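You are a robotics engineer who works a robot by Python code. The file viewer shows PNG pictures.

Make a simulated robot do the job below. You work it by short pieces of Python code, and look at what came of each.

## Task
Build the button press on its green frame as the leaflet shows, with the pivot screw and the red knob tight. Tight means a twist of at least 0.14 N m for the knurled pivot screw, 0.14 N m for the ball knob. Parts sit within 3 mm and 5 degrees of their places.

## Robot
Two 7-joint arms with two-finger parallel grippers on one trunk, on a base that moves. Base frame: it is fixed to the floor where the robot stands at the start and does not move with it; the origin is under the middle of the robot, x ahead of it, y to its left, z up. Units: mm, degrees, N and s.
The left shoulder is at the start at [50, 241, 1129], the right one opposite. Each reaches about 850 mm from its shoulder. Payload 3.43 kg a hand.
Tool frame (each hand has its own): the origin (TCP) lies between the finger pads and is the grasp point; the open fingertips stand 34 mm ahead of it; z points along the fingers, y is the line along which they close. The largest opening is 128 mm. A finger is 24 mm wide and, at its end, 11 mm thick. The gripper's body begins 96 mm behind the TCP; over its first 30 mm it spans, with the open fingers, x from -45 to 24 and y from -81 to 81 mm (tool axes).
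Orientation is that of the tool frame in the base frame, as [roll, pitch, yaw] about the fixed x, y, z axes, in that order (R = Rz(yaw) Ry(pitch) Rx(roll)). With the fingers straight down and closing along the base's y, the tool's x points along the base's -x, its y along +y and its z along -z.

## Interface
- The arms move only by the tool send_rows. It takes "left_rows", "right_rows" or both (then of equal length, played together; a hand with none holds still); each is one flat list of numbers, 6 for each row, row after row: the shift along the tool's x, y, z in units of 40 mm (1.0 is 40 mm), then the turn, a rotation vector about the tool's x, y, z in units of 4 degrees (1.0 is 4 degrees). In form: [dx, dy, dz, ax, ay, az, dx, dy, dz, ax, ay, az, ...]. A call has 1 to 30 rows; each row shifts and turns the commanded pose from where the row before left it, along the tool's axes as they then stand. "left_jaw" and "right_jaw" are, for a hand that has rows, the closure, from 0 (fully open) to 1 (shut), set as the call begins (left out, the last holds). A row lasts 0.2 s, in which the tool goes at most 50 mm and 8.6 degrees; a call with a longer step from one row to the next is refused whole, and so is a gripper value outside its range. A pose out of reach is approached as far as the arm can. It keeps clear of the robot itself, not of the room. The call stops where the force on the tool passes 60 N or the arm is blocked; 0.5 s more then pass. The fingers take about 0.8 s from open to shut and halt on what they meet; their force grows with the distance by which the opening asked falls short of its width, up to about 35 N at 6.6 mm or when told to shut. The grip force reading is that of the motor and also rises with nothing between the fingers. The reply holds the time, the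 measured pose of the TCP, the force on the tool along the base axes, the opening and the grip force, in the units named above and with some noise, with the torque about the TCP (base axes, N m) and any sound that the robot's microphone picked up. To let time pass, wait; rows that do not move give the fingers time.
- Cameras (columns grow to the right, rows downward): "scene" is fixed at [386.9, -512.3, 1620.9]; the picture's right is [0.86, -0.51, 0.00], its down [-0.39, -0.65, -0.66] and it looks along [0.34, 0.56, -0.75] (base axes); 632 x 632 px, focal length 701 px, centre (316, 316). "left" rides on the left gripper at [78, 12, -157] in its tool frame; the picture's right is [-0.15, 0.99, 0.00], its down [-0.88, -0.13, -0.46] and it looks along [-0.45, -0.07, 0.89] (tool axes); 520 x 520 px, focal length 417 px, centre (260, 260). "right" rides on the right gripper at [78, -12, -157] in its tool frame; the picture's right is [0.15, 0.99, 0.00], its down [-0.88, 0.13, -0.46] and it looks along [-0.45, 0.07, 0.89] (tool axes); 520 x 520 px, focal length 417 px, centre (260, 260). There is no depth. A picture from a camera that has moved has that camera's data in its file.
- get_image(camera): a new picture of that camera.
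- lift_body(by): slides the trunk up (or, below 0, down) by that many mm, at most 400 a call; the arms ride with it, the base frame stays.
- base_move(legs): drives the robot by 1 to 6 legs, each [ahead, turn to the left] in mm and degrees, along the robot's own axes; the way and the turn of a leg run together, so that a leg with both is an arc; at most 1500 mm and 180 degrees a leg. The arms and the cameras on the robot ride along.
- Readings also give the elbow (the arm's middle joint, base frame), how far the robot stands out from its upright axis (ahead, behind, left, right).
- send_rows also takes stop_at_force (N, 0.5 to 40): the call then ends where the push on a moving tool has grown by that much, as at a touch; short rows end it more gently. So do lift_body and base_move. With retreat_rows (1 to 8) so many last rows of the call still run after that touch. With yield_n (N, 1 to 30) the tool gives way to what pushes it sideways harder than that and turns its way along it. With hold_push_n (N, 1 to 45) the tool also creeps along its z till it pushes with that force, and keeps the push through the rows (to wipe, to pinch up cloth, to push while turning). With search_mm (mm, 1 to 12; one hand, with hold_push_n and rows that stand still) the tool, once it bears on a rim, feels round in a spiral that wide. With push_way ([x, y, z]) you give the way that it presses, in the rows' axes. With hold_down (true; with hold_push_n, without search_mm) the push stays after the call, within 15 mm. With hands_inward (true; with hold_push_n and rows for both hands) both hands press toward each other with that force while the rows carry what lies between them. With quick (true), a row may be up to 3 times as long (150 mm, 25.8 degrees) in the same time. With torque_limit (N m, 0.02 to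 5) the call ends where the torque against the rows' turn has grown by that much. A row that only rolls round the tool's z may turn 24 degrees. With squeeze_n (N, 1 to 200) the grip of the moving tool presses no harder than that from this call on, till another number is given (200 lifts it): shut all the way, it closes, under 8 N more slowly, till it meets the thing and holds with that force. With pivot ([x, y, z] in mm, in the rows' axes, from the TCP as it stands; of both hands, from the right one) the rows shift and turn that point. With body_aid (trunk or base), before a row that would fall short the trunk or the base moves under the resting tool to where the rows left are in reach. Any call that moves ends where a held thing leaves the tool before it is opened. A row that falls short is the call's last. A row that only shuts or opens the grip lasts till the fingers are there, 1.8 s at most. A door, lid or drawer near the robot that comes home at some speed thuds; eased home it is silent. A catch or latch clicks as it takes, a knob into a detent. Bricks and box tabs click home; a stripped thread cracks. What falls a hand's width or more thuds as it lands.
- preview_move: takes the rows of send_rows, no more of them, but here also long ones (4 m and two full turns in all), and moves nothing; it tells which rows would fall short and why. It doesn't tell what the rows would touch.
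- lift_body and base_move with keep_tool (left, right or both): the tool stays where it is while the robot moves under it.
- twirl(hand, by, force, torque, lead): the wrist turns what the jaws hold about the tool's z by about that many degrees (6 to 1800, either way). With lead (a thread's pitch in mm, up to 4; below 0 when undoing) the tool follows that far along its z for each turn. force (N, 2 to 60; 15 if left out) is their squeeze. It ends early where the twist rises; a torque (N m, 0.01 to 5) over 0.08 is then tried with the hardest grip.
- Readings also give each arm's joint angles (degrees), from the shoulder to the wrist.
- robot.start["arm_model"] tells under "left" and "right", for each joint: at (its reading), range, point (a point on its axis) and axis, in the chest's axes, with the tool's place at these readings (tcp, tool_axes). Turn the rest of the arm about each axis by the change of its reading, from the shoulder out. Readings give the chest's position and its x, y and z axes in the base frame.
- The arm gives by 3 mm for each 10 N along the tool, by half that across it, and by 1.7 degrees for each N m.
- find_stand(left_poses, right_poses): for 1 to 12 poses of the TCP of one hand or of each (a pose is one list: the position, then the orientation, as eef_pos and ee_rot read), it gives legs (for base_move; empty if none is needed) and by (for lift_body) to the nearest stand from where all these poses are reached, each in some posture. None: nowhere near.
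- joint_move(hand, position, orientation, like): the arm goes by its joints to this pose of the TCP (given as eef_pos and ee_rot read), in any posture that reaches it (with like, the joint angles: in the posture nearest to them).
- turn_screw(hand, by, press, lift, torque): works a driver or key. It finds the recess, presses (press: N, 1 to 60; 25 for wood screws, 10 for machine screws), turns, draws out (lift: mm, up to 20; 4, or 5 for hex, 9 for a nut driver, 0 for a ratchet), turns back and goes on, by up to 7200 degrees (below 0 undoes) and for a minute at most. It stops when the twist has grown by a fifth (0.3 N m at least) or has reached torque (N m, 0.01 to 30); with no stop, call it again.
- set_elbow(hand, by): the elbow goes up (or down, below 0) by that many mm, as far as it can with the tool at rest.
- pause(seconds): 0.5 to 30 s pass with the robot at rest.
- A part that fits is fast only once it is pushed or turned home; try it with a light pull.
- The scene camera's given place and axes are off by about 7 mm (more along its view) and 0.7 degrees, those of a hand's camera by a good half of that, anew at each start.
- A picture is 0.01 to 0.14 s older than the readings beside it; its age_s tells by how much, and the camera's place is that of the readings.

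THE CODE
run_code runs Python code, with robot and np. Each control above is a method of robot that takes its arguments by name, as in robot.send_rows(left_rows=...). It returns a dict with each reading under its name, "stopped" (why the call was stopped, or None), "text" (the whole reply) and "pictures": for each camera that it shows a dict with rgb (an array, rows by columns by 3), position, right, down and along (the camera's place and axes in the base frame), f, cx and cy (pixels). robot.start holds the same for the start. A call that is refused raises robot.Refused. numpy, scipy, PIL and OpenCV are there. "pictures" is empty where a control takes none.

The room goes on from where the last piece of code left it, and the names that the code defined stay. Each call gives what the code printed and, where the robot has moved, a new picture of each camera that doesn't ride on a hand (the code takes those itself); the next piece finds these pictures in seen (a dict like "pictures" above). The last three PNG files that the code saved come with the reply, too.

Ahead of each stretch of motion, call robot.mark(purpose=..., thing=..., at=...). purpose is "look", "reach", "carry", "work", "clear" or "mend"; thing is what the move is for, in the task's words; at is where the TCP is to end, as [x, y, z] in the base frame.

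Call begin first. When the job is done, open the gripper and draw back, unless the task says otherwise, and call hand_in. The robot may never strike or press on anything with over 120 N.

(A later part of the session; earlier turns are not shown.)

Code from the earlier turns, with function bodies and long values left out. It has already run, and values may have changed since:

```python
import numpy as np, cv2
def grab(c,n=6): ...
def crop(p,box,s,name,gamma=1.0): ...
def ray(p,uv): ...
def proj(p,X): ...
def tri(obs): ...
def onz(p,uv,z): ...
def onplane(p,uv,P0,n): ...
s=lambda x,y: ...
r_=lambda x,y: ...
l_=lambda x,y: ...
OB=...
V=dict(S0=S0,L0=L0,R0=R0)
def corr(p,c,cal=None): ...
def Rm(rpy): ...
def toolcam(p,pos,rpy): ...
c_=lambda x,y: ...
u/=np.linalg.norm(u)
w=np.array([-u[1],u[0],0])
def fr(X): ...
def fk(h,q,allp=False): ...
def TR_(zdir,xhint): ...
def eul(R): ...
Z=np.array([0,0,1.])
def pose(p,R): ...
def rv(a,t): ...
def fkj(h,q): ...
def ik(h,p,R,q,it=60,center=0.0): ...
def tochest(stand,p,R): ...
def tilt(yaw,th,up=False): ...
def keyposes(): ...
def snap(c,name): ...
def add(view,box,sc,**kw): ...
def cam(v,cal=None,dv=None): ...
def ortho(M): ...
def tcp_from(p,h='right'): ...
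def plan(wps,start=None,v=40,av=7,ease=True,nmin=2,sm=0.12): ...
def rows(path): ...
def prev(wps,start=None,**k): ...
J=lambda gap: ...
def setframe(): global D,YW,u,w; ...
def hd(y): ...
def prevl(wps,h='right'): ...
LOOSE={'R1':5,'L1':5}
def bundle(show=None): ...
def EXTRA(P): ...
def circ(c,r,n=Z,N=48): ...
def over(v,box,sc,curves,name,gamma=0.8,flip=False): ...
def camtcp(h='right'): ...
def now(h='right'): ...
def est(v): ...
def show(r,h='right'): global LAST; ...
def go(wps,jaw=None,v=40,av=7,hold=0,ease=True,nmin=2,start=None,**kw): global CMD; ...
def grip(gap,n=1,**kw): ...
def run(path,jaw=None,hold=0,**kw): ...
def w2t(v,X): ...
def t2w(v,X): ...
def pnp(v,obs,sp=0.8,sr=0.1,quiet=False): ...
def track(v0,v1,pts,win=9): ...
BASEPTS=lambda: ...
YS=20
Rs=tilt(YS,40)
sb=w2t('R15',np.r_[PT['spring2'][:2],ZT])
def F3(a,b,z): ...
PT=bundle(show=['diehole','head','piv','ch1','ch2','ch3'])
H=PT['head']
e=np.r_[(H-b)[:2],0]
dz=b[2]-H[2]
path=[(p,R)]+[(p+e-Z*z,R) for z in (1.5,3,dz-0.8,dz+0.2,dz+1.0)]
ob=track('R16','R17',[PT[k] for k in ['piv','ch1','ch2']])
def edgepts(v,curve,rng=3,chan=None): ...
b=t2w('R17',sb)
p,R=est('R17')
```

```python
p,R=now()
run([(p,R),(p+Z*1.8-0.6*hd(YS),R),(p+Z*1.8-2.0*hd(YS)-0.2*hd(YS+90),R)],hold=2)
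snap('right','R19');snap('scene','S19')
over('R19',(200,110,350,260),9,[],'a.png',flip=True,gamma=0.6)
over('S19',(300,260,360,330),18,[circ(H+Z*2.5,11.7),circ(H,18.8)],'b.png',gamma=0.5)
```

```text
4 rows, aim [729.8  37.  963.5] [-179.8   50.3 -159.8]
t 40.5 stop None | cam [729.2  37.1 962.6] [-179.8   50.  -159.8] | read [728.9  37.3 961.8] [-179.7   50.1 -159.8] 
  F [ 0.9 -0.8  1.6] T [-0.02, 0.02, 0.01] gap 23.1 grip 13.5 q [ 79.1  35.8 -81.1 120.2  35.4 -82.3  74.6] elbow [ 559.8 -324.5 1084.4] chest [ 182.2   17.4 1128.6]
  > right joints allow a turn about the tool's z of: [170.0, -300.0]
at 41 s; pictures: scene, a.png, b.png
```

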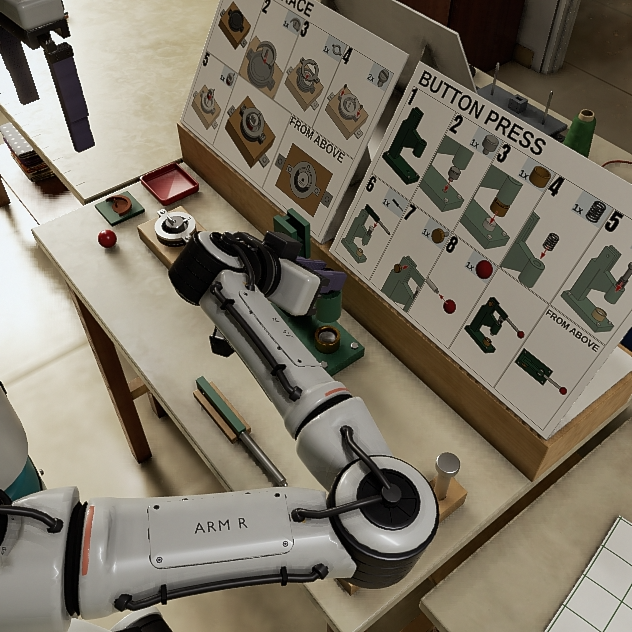

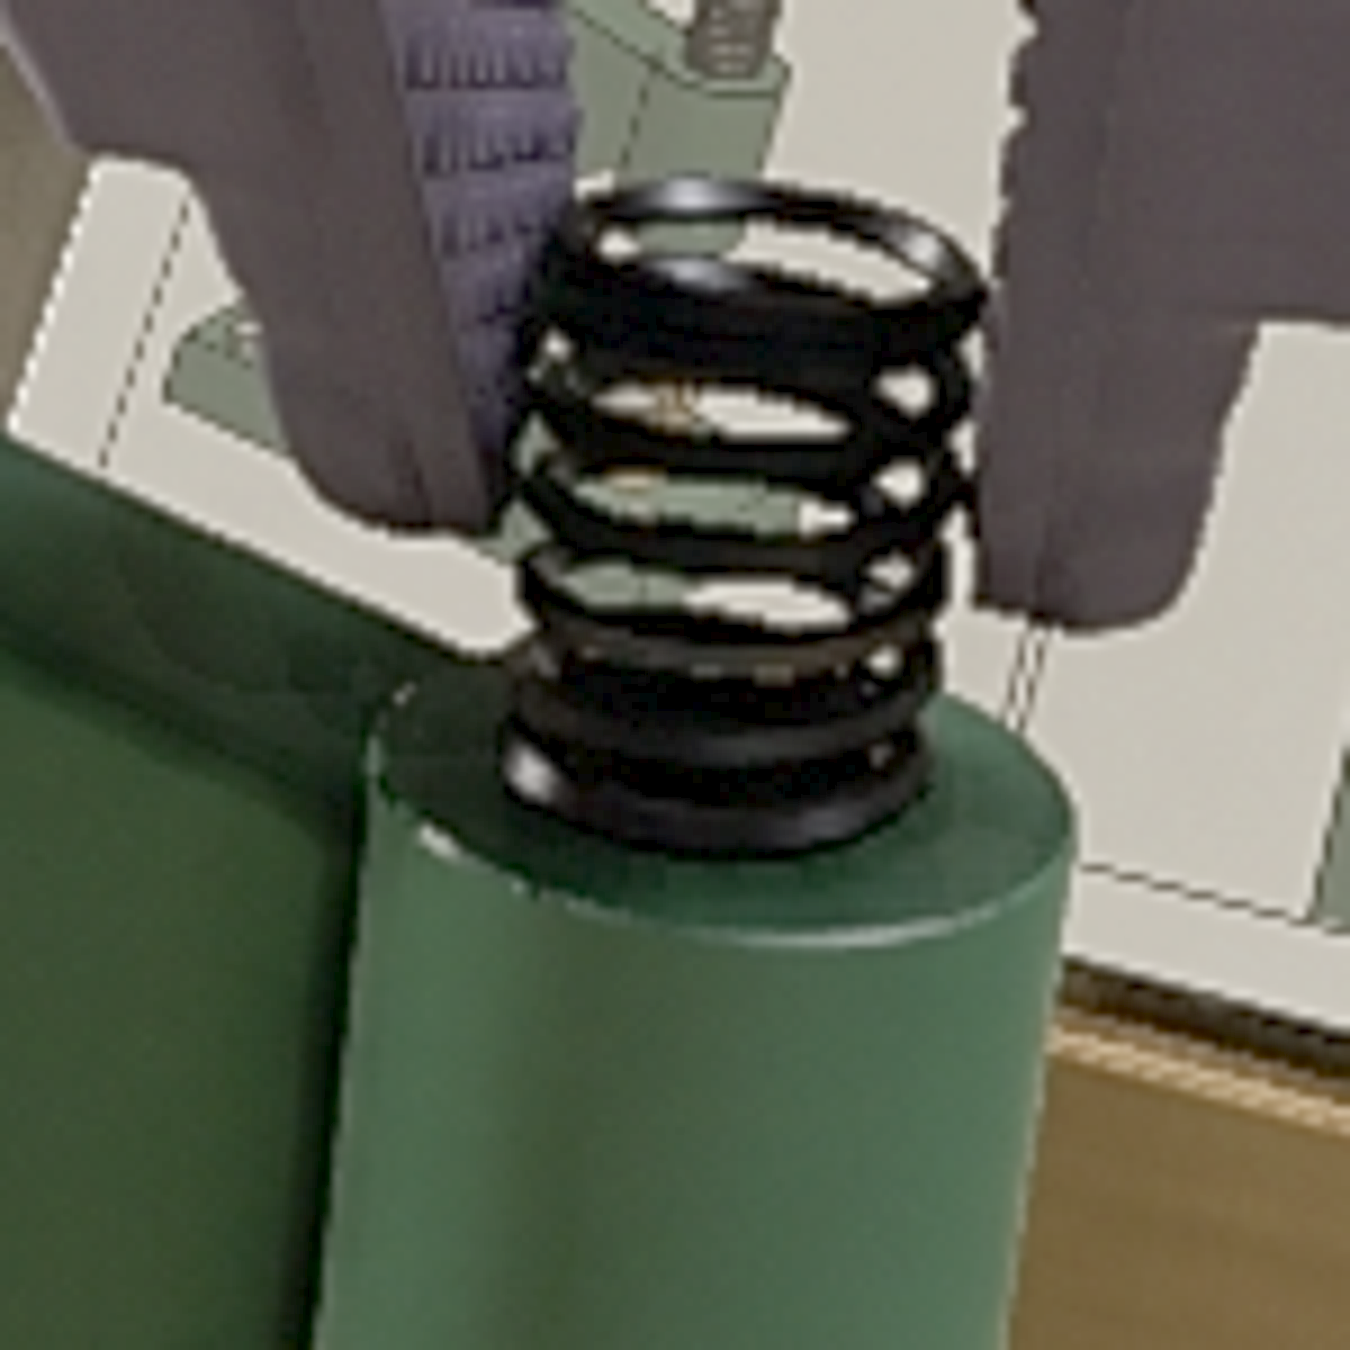

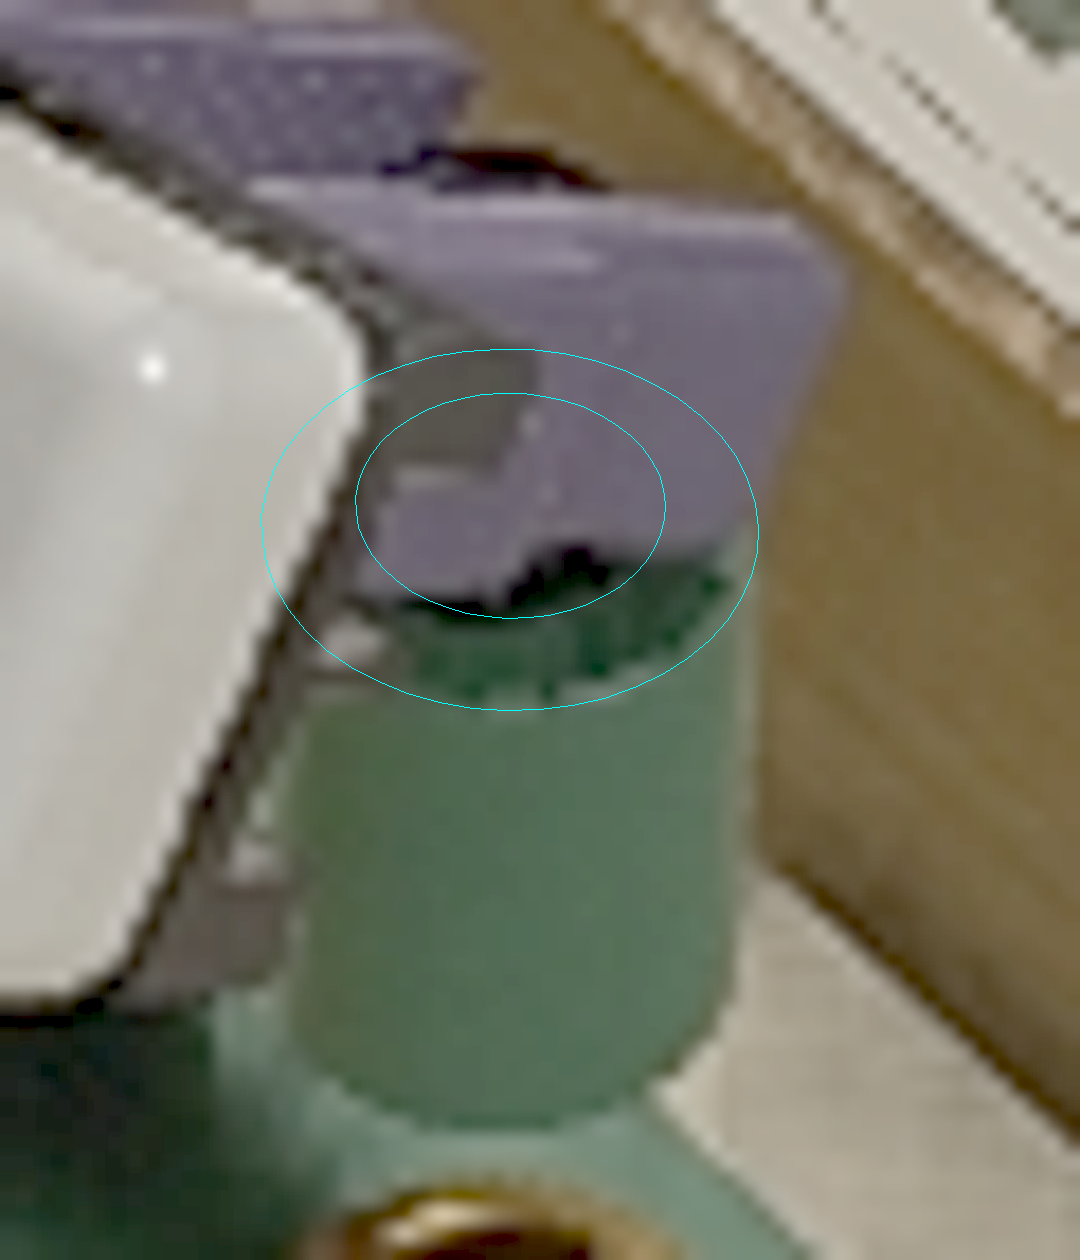

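```python
PT['head'][2]=919.6;H=PT['head'].copy()
p,R=now()
RAM=onplane(cam('S0'),(300+889/6,420+256/6),PT['ramhole'],w);print(RAM,PT['ramhole'])
Rv=tilt(20,90)
pre=np.r_[PT['ramhole'][:2],RAM[2]+34+30]
wps=[(p-45*hd(YS)+Z*22,Rs),(p-70*hd(YS)+Z*45+60*u,tilt(20,50)),(pre+Z*25-15*u,tilt(20,86)),(pre,Rv)]
prevl(wps+[(pre-Z*42,Rv),(pre+Z*20,Rv),(np.r_[H[:2],1090],Rv),(np.r_[H[:2],985],Rv)])
robot.mark(purpose='clear',thing='spring',at=wps[0][0].tolist())
r=robot.send_rows(right_rows=[0.]*18,right_jaw=J(50));show(r)
snap('right','R20');snap('scene','S20')
over('R20',(200,110,350,260),9,[],'a.png',flip=True,gamma=0.6)
over('S20',(300,260,360,330),18,[circ(H+Z*1.3,11.7),circ(H+Z*28.7,11.7),circ(H-Z*1.2,18.8)],'b.png',gamma=0.5)
```

```text
[ 736.9 -239.2  887.5] [ 736.9 -239.7  809.6]
every row is in reach
t 41.7 stop None | cam [731.4  37.6 961.6] [-180.    50.1 -160. ] | read [730.3  39.2 961.8] [-179.7   50.1 -159.8] 
  F [ 0.6  0.2 -0.3] T [-0.01, -0.01, -0.02] gap 50.3 grip 0.1 q [ 79.1  35.7 -81.1 120.   35.4 -82.3  74.6] elbow [ 560.3 -325.  1083.6] chest [ 182.3   17.4 1128.7]
  > right joints allow a turn about the tool's z of: [170.0, -300.0]
at 42 s; pictures: scene, a.png, b.png
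```

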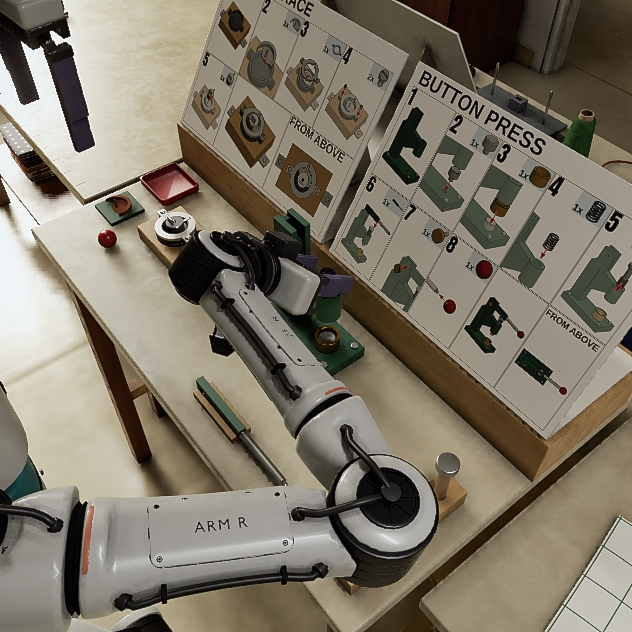

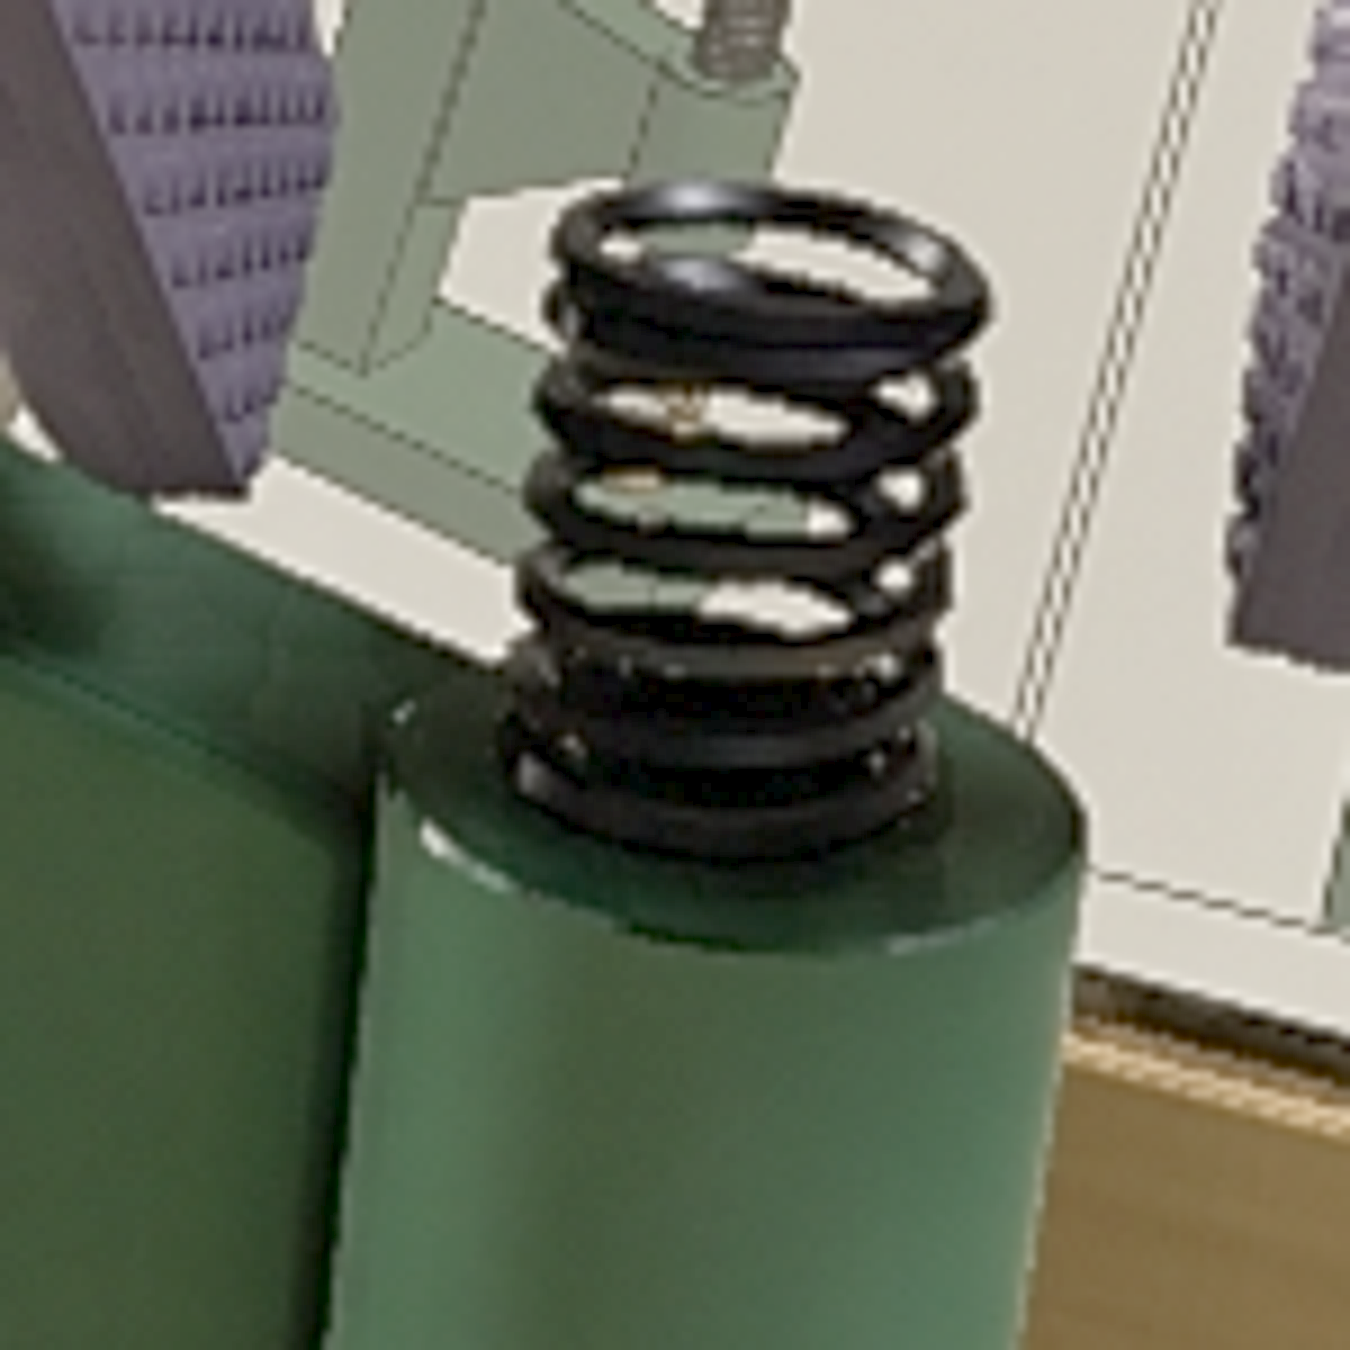

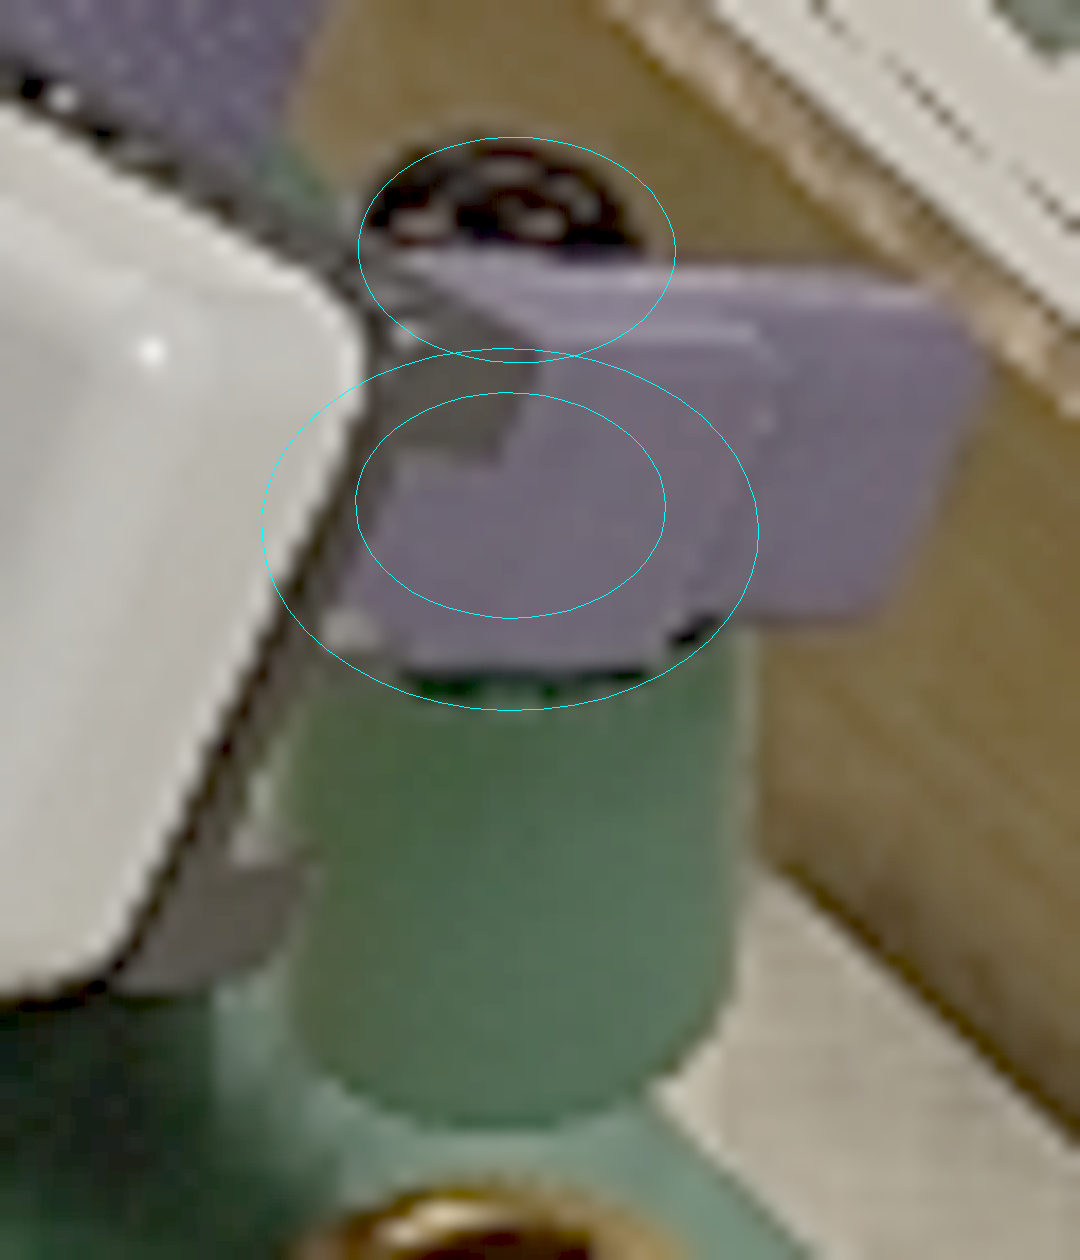

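```python
p,R=now()
robot.mark(purpose='reach',thing='ram',at=(pre-Z*42).tolist())
path=plan([(p-38*hd(YS)+Z*20,Rs)],v=14,ease=False,start=(p,R))
path+=plan([(p-62*hd(YS)+Z*40+45*u,tilt(20,48)),(pre+Z*25-15*u,tilt(20,86)),(pre,Rv)],start=path[-1],v=36)[1:]
run(path,hold=1)
snap('right','R21');snap('scene','S21')
over('R21',(0,0,520,380),3,[circ(RAM,13),circ(PT['ramhole'],8.5),PT['rackA'],PT['rackB'],PT['rackC'],PT['screw'],PT['cFRt'],PT['cBRt']],'a.png')
over('S21',(300,260,360,330),18,[circ(H+Z*1.3,11.7),circ(H+Z*28.7,11.7),circ(H-Z*1.2,18.8)],'b.png',gamma=0.5)
```

```text
15 rows, aim [ 736.9 -239.7  951.5] [-180.    0. -160.]
t 45.1 stop None | cam [ 734.8 -239.3  951. ] [ 179.9   -0.3 -160. ] | read [ 734.1 -239.3  952.1] [ 179.9   -0.3 -159.8] 
  F [0.2 0.1 0.5] T [-0.02, 0.01, 0.01] gap 50.3 grip 0.1 q [  84.7   56.7  -71.7   88.3   86.8 -104.    21.5] elbow [ 504.4 -419.7 1116.3] chest [ 182.4   17.6 1128.7]
  > right joints allow a turn about the tool's z of: [150.0, -190.0]
at 45 s; pictures: scene, a.png, b.png
```

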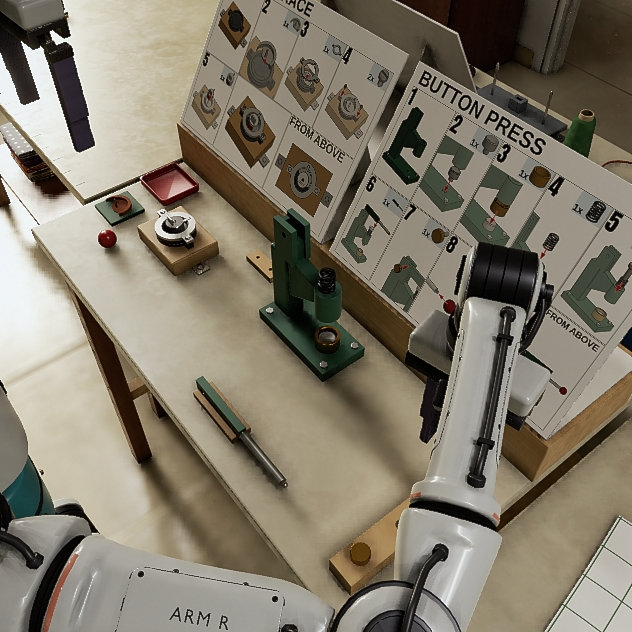

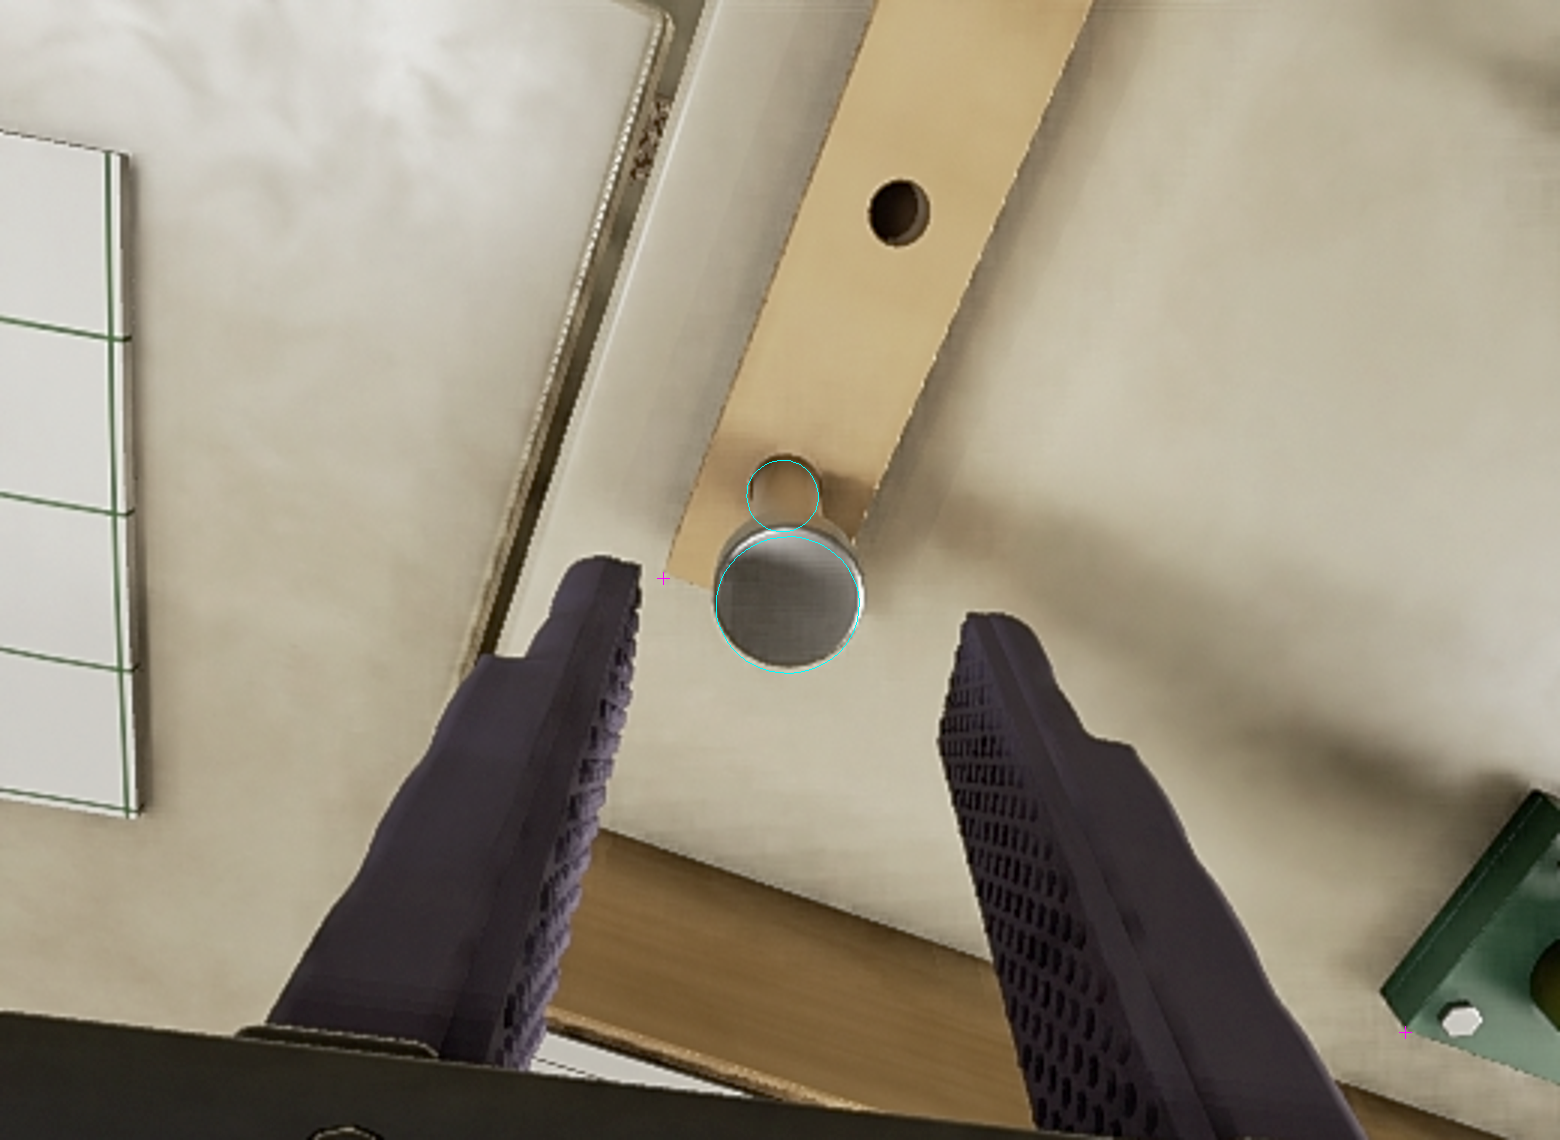

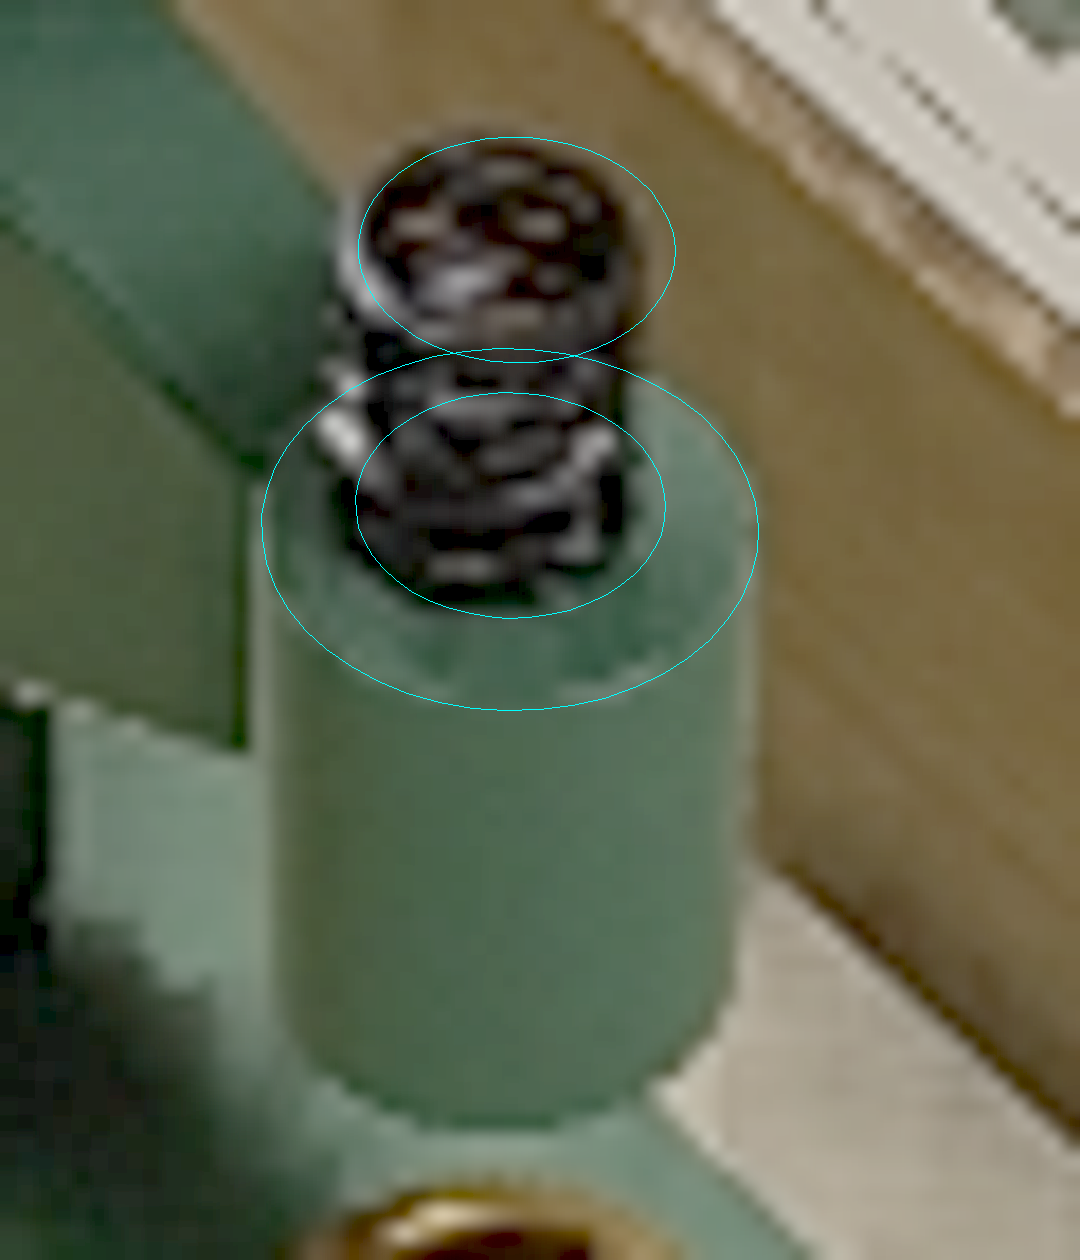

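```python
add('R21',(0,0),3,rackC=(665,572),cBRt=(1408,1027),boltBR=(1462,1019),ramtop=(788,598),ramhole=(785,490),rackhole=(899,213))
add('S0',(300,420),6,ramtop=(889,256))
add('S19',(0,0),1,rackhole=(401.0,524.7))
LOOSE['R21']=4
EX1=EXTRA
def EXTRA(P): return EX1(P)+[(P['rackhole'][2]-P['rackA'][2])/.3]+list((P['ramtop']-P['ramhole'])[:2]/1.0)
PT=bundle(show=['diehole','head','ramtop','ramhole','rackhole','die','screw']);setframe()
H=np.r_[PT['head'][:2],919.6]
p,R=est('R21');print(p,eul(R))
RAM=PT['ramtop'];g=RAM+Z*(34-13)
go([(g+Z*14,Rv),(g,Rv)],v=14,start=(p,R),hold=1)
snap('right','R22')
over('R22',(100,0,420,320),4,[circ(RAM,13.3),circ(PT['ramhole'],8.7),PT['rackC'],PT['rackhole']],'a.png')
```

```text
scene [0.88, -0.17, 11.11, 0.12, 0.5, 0.38]
left [-0.99, -2.15, 0.74, -0.07, -0.28, -0.01]
right [-2.59, 1.8, 5.75, -0.32, 0.18, -0.21]
sd right [0.32, 0.6, 0.81, 0.08, 0.07, 0.07] tip [-0.3  0.3 -1. ] cost 113.2 569 known [array([1.1, 0.1]), array([-0.3, -0.9])]
R13 [0.1, -0.96, 0.29, 0.01, -0.03, 0.19]
R15 [-0.27, -0.08, -0.24, -0.01, -0.04, -0.06]
R16 [-0.23, 0.01, 0.34, -0.0, -0.02, 0.0]
R21 [-0.23, 0.7, -0.12, -0.09, -0.02, 0.0]
diehole [748.8  43.3 799.2] sd [0.6 0.5 0.7] e [0.3 0.3 0.2 0.1 0.2]
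die [ 671.8 -247.   823.9] sd [0.6 0.5 0.7] e [0.3 0.8 0.2 0.3 0.2]
screw [ 607.7 -253.9  824.6] sd [0.6 0.6 0.7] e [0.6 1.1 0.5 0.3 0.2 0.2]
head [748.8  43.3 918.6] sd [0.6 0.5 0.9] e [0.3 0.5 0. ]
ramhole [ 736.5 -239.7  809.8] sd [0.6 0.5 0.7] e [0.2 0.3 0.1]
ramtop [ 736.2 -239.8  888.6] sd [0.8 0.7 1.9] e [0.1 0.1]
rackhole [ 672.2 -247.1  809.8] sd [0.6 0.5 0.8] e [0.1 0.2]
[ 735.6 -239.2  951.6] [ 179.9   -0.3 -160. ]
aim [ 736.2 -239.8  909.6] [-180.    0. -160.]
t 46.1 stop None | cam [ 736.5 -239.7  909.4] [ 179.9   -0.3 -159.9] | read [ 735.8 -241.   909.8] [ 180.    -0.3 -159.8] 
  F [-0.1 -0.4  0.8] T [0.01, -0.01, 0.04] gap 50.3 grip 0.0 q [ 79.9  57.4 -72.7  89.1  84.5 -98.9  21.3] elbow [ 501.3 -422.6 1099.9] chest [ 182.3   17.4 1128.7]
  > right joints allow a turn about the tool's z of: [150.0, -190.0]
at 46 s; pictures: scene, a.png
```

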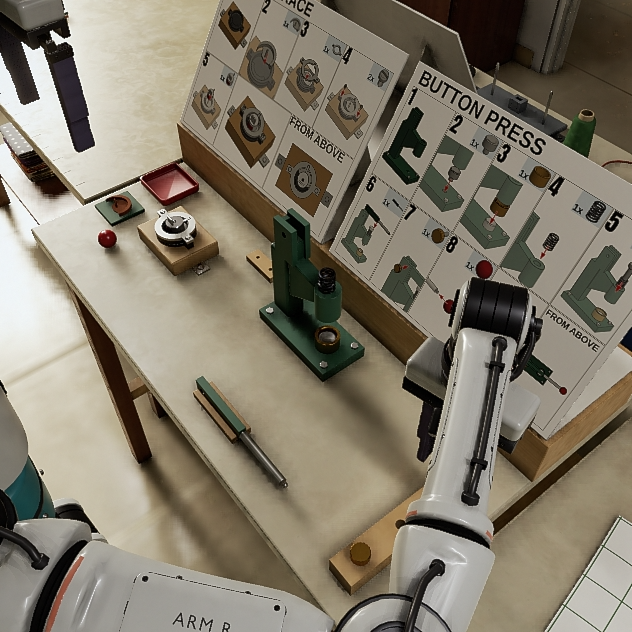

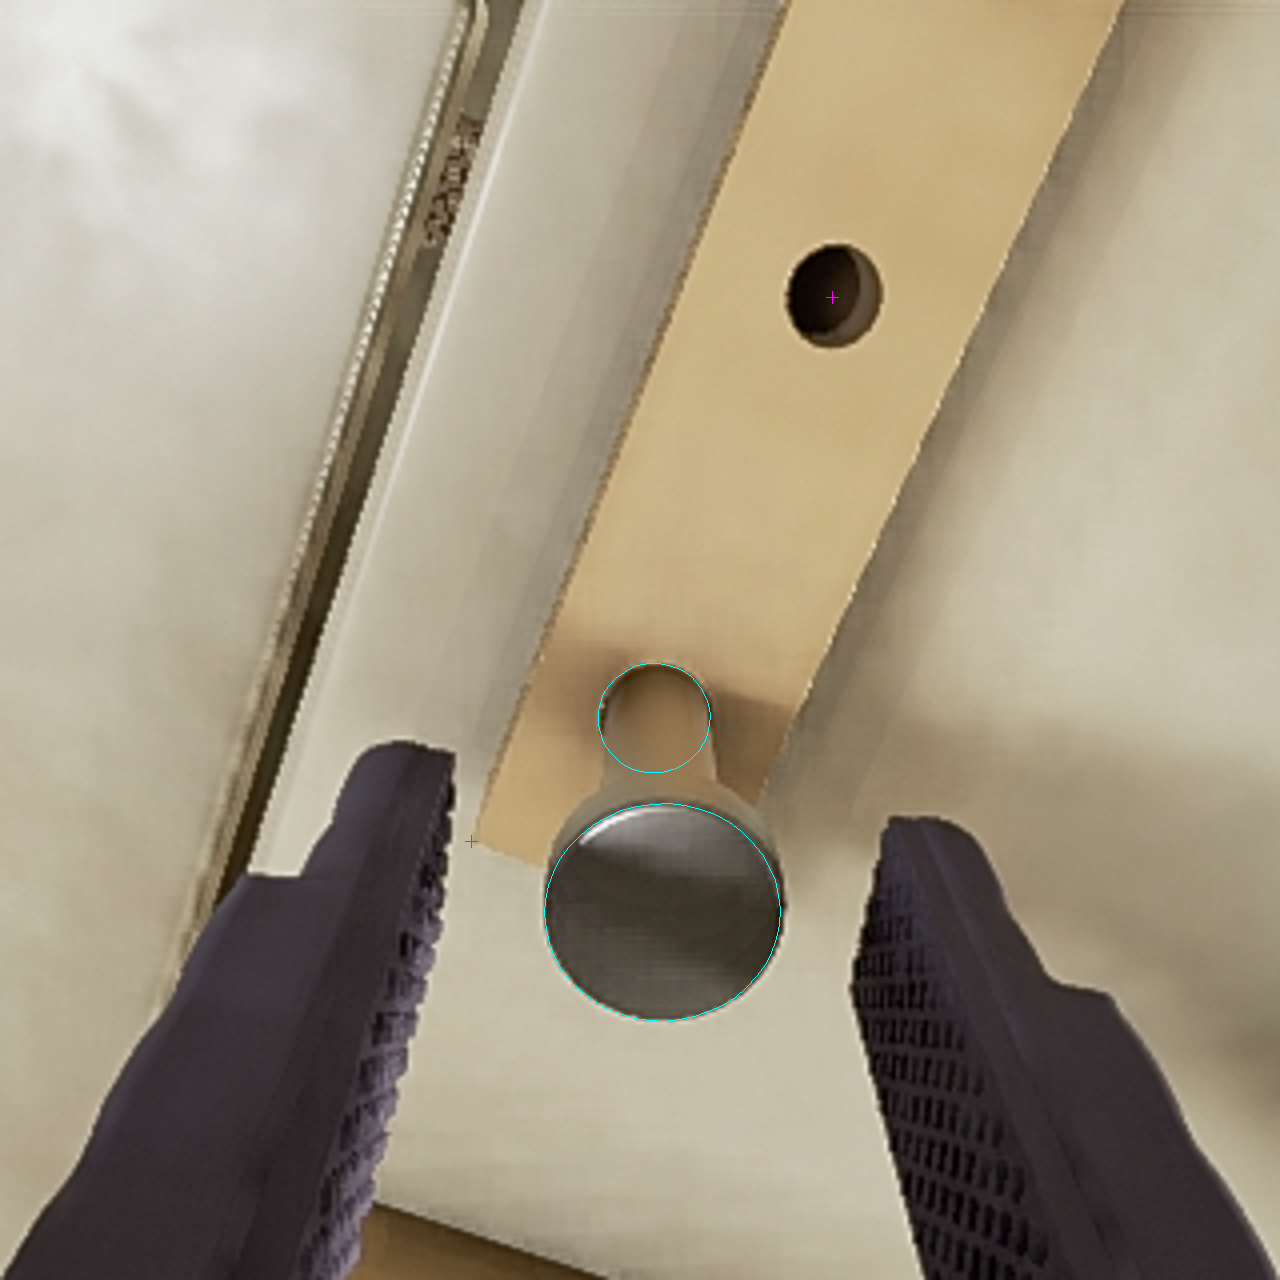

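```python
add('R22',(100,0),4,rackC=(473,842),ramtop=(665,912),rackhole=(834,296));LOOSE['R22']=4
pnp('R22',[(PT[k],OB[k]['R22']) for k in ['rackC','ramtop','rackhole']])
grip(0,n=3,squeeze_n=200)
snap('right','R23');p,R=pnp('R23',track('R22','R23',[PT['rackhole'],PT['ramhole']-8*w],win=14))
rtop=w2t('R23',RAM);print(rtop)
SPC=H+[-2.0,-0.1,0]
tgt=np.r_[SPC[:2],949.6+12+106+21]
robot.mark(purpose='carry',thing='ram',at=np.r_[H[:2],979].tolist())
path=plan([(p+Z*36,Rv)],v=12,ease=False,start=(p,R))
path+=plan([(p+Z*95-25*u,Rv),(tgt+Z*6+70*u,Rv),(tgt,Rv)],start=path[-1],v=38)[1:]
run(path,hold=1)
snap('right','R24');snap('scene','S24')
over('R24',(150,80,450,330),5,[circ(H,18.8),circ(SPC+Z*28.7,11.7)]+[PT[k] for k in ['piv','ch1','ch2','ch3','ch4','ch5','ch6','ch7','boltFR','cFRt','boltBR','cBRt']],'a.png')
crop(V['S24'],(270,150,390,330),8,'b.png',0.7)
```

```text
R22 dv [-0.26, 0.4, -0.05, 0.04, 0.0, 0.0] res [0.4 0.4 0.1] tcp [ 736.8 -239.9  909.6] [ 179.9   -0.3 -159.9]
t 47.5 stop None | cam [ 735.9 -241.   908.2] [ 179.8   -0.1 -160. ] | read [ 735.9 -241.   910.1] [ 179.9    0.1 -160. ] 
  F [-0.2  0.1 -0.2] T [-0.01, 0.01, 0.03] gap 26.7 grip 34.4 q [ 79.8  57.6 -72.6  89.4  84.6 -98.6  21.3] elbow [ 500.1 -423.9 1100.1] chest [ 182.3   17.4 1128.7]
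  > right joints allow a turn about the tool's z of: [150.0, -190.0]
R23 dv [0.44, 1.59, -0.03, -0.06, 0.03, 0.0] res [0.1 0.2] tcp [ 737.  -239.8  909.1] [ 179.8   -0.  -160. ]
[ 0.7  0.2 20.4]
14 rows, aim [ 746.8   43.2 1088.6] [-180.    0. -160.]
t 50.5 stop None | cam [ 745.5   42.4 1087.3] [-179.8    0.2 -159.9] | read [ 746.4   42.1 1087.8] [-179.8    0.1 -159.9] 
  F [-1.4 -0.7 -1.1] T [0.0, -0.01, 0.0] gap 26.7 grip 35.4 q [ 110.8    8.8  -89.3   51.1  103.7 -105.6   35.1] elbow [ 564.2 -179.8 1238.3] chest [ 182.4   17.5 1128.3]
  > right joints allow a turn about the tool's z of: [140.0, -200.0]
at 51 s; pictures: scene, a.png, b.png
```

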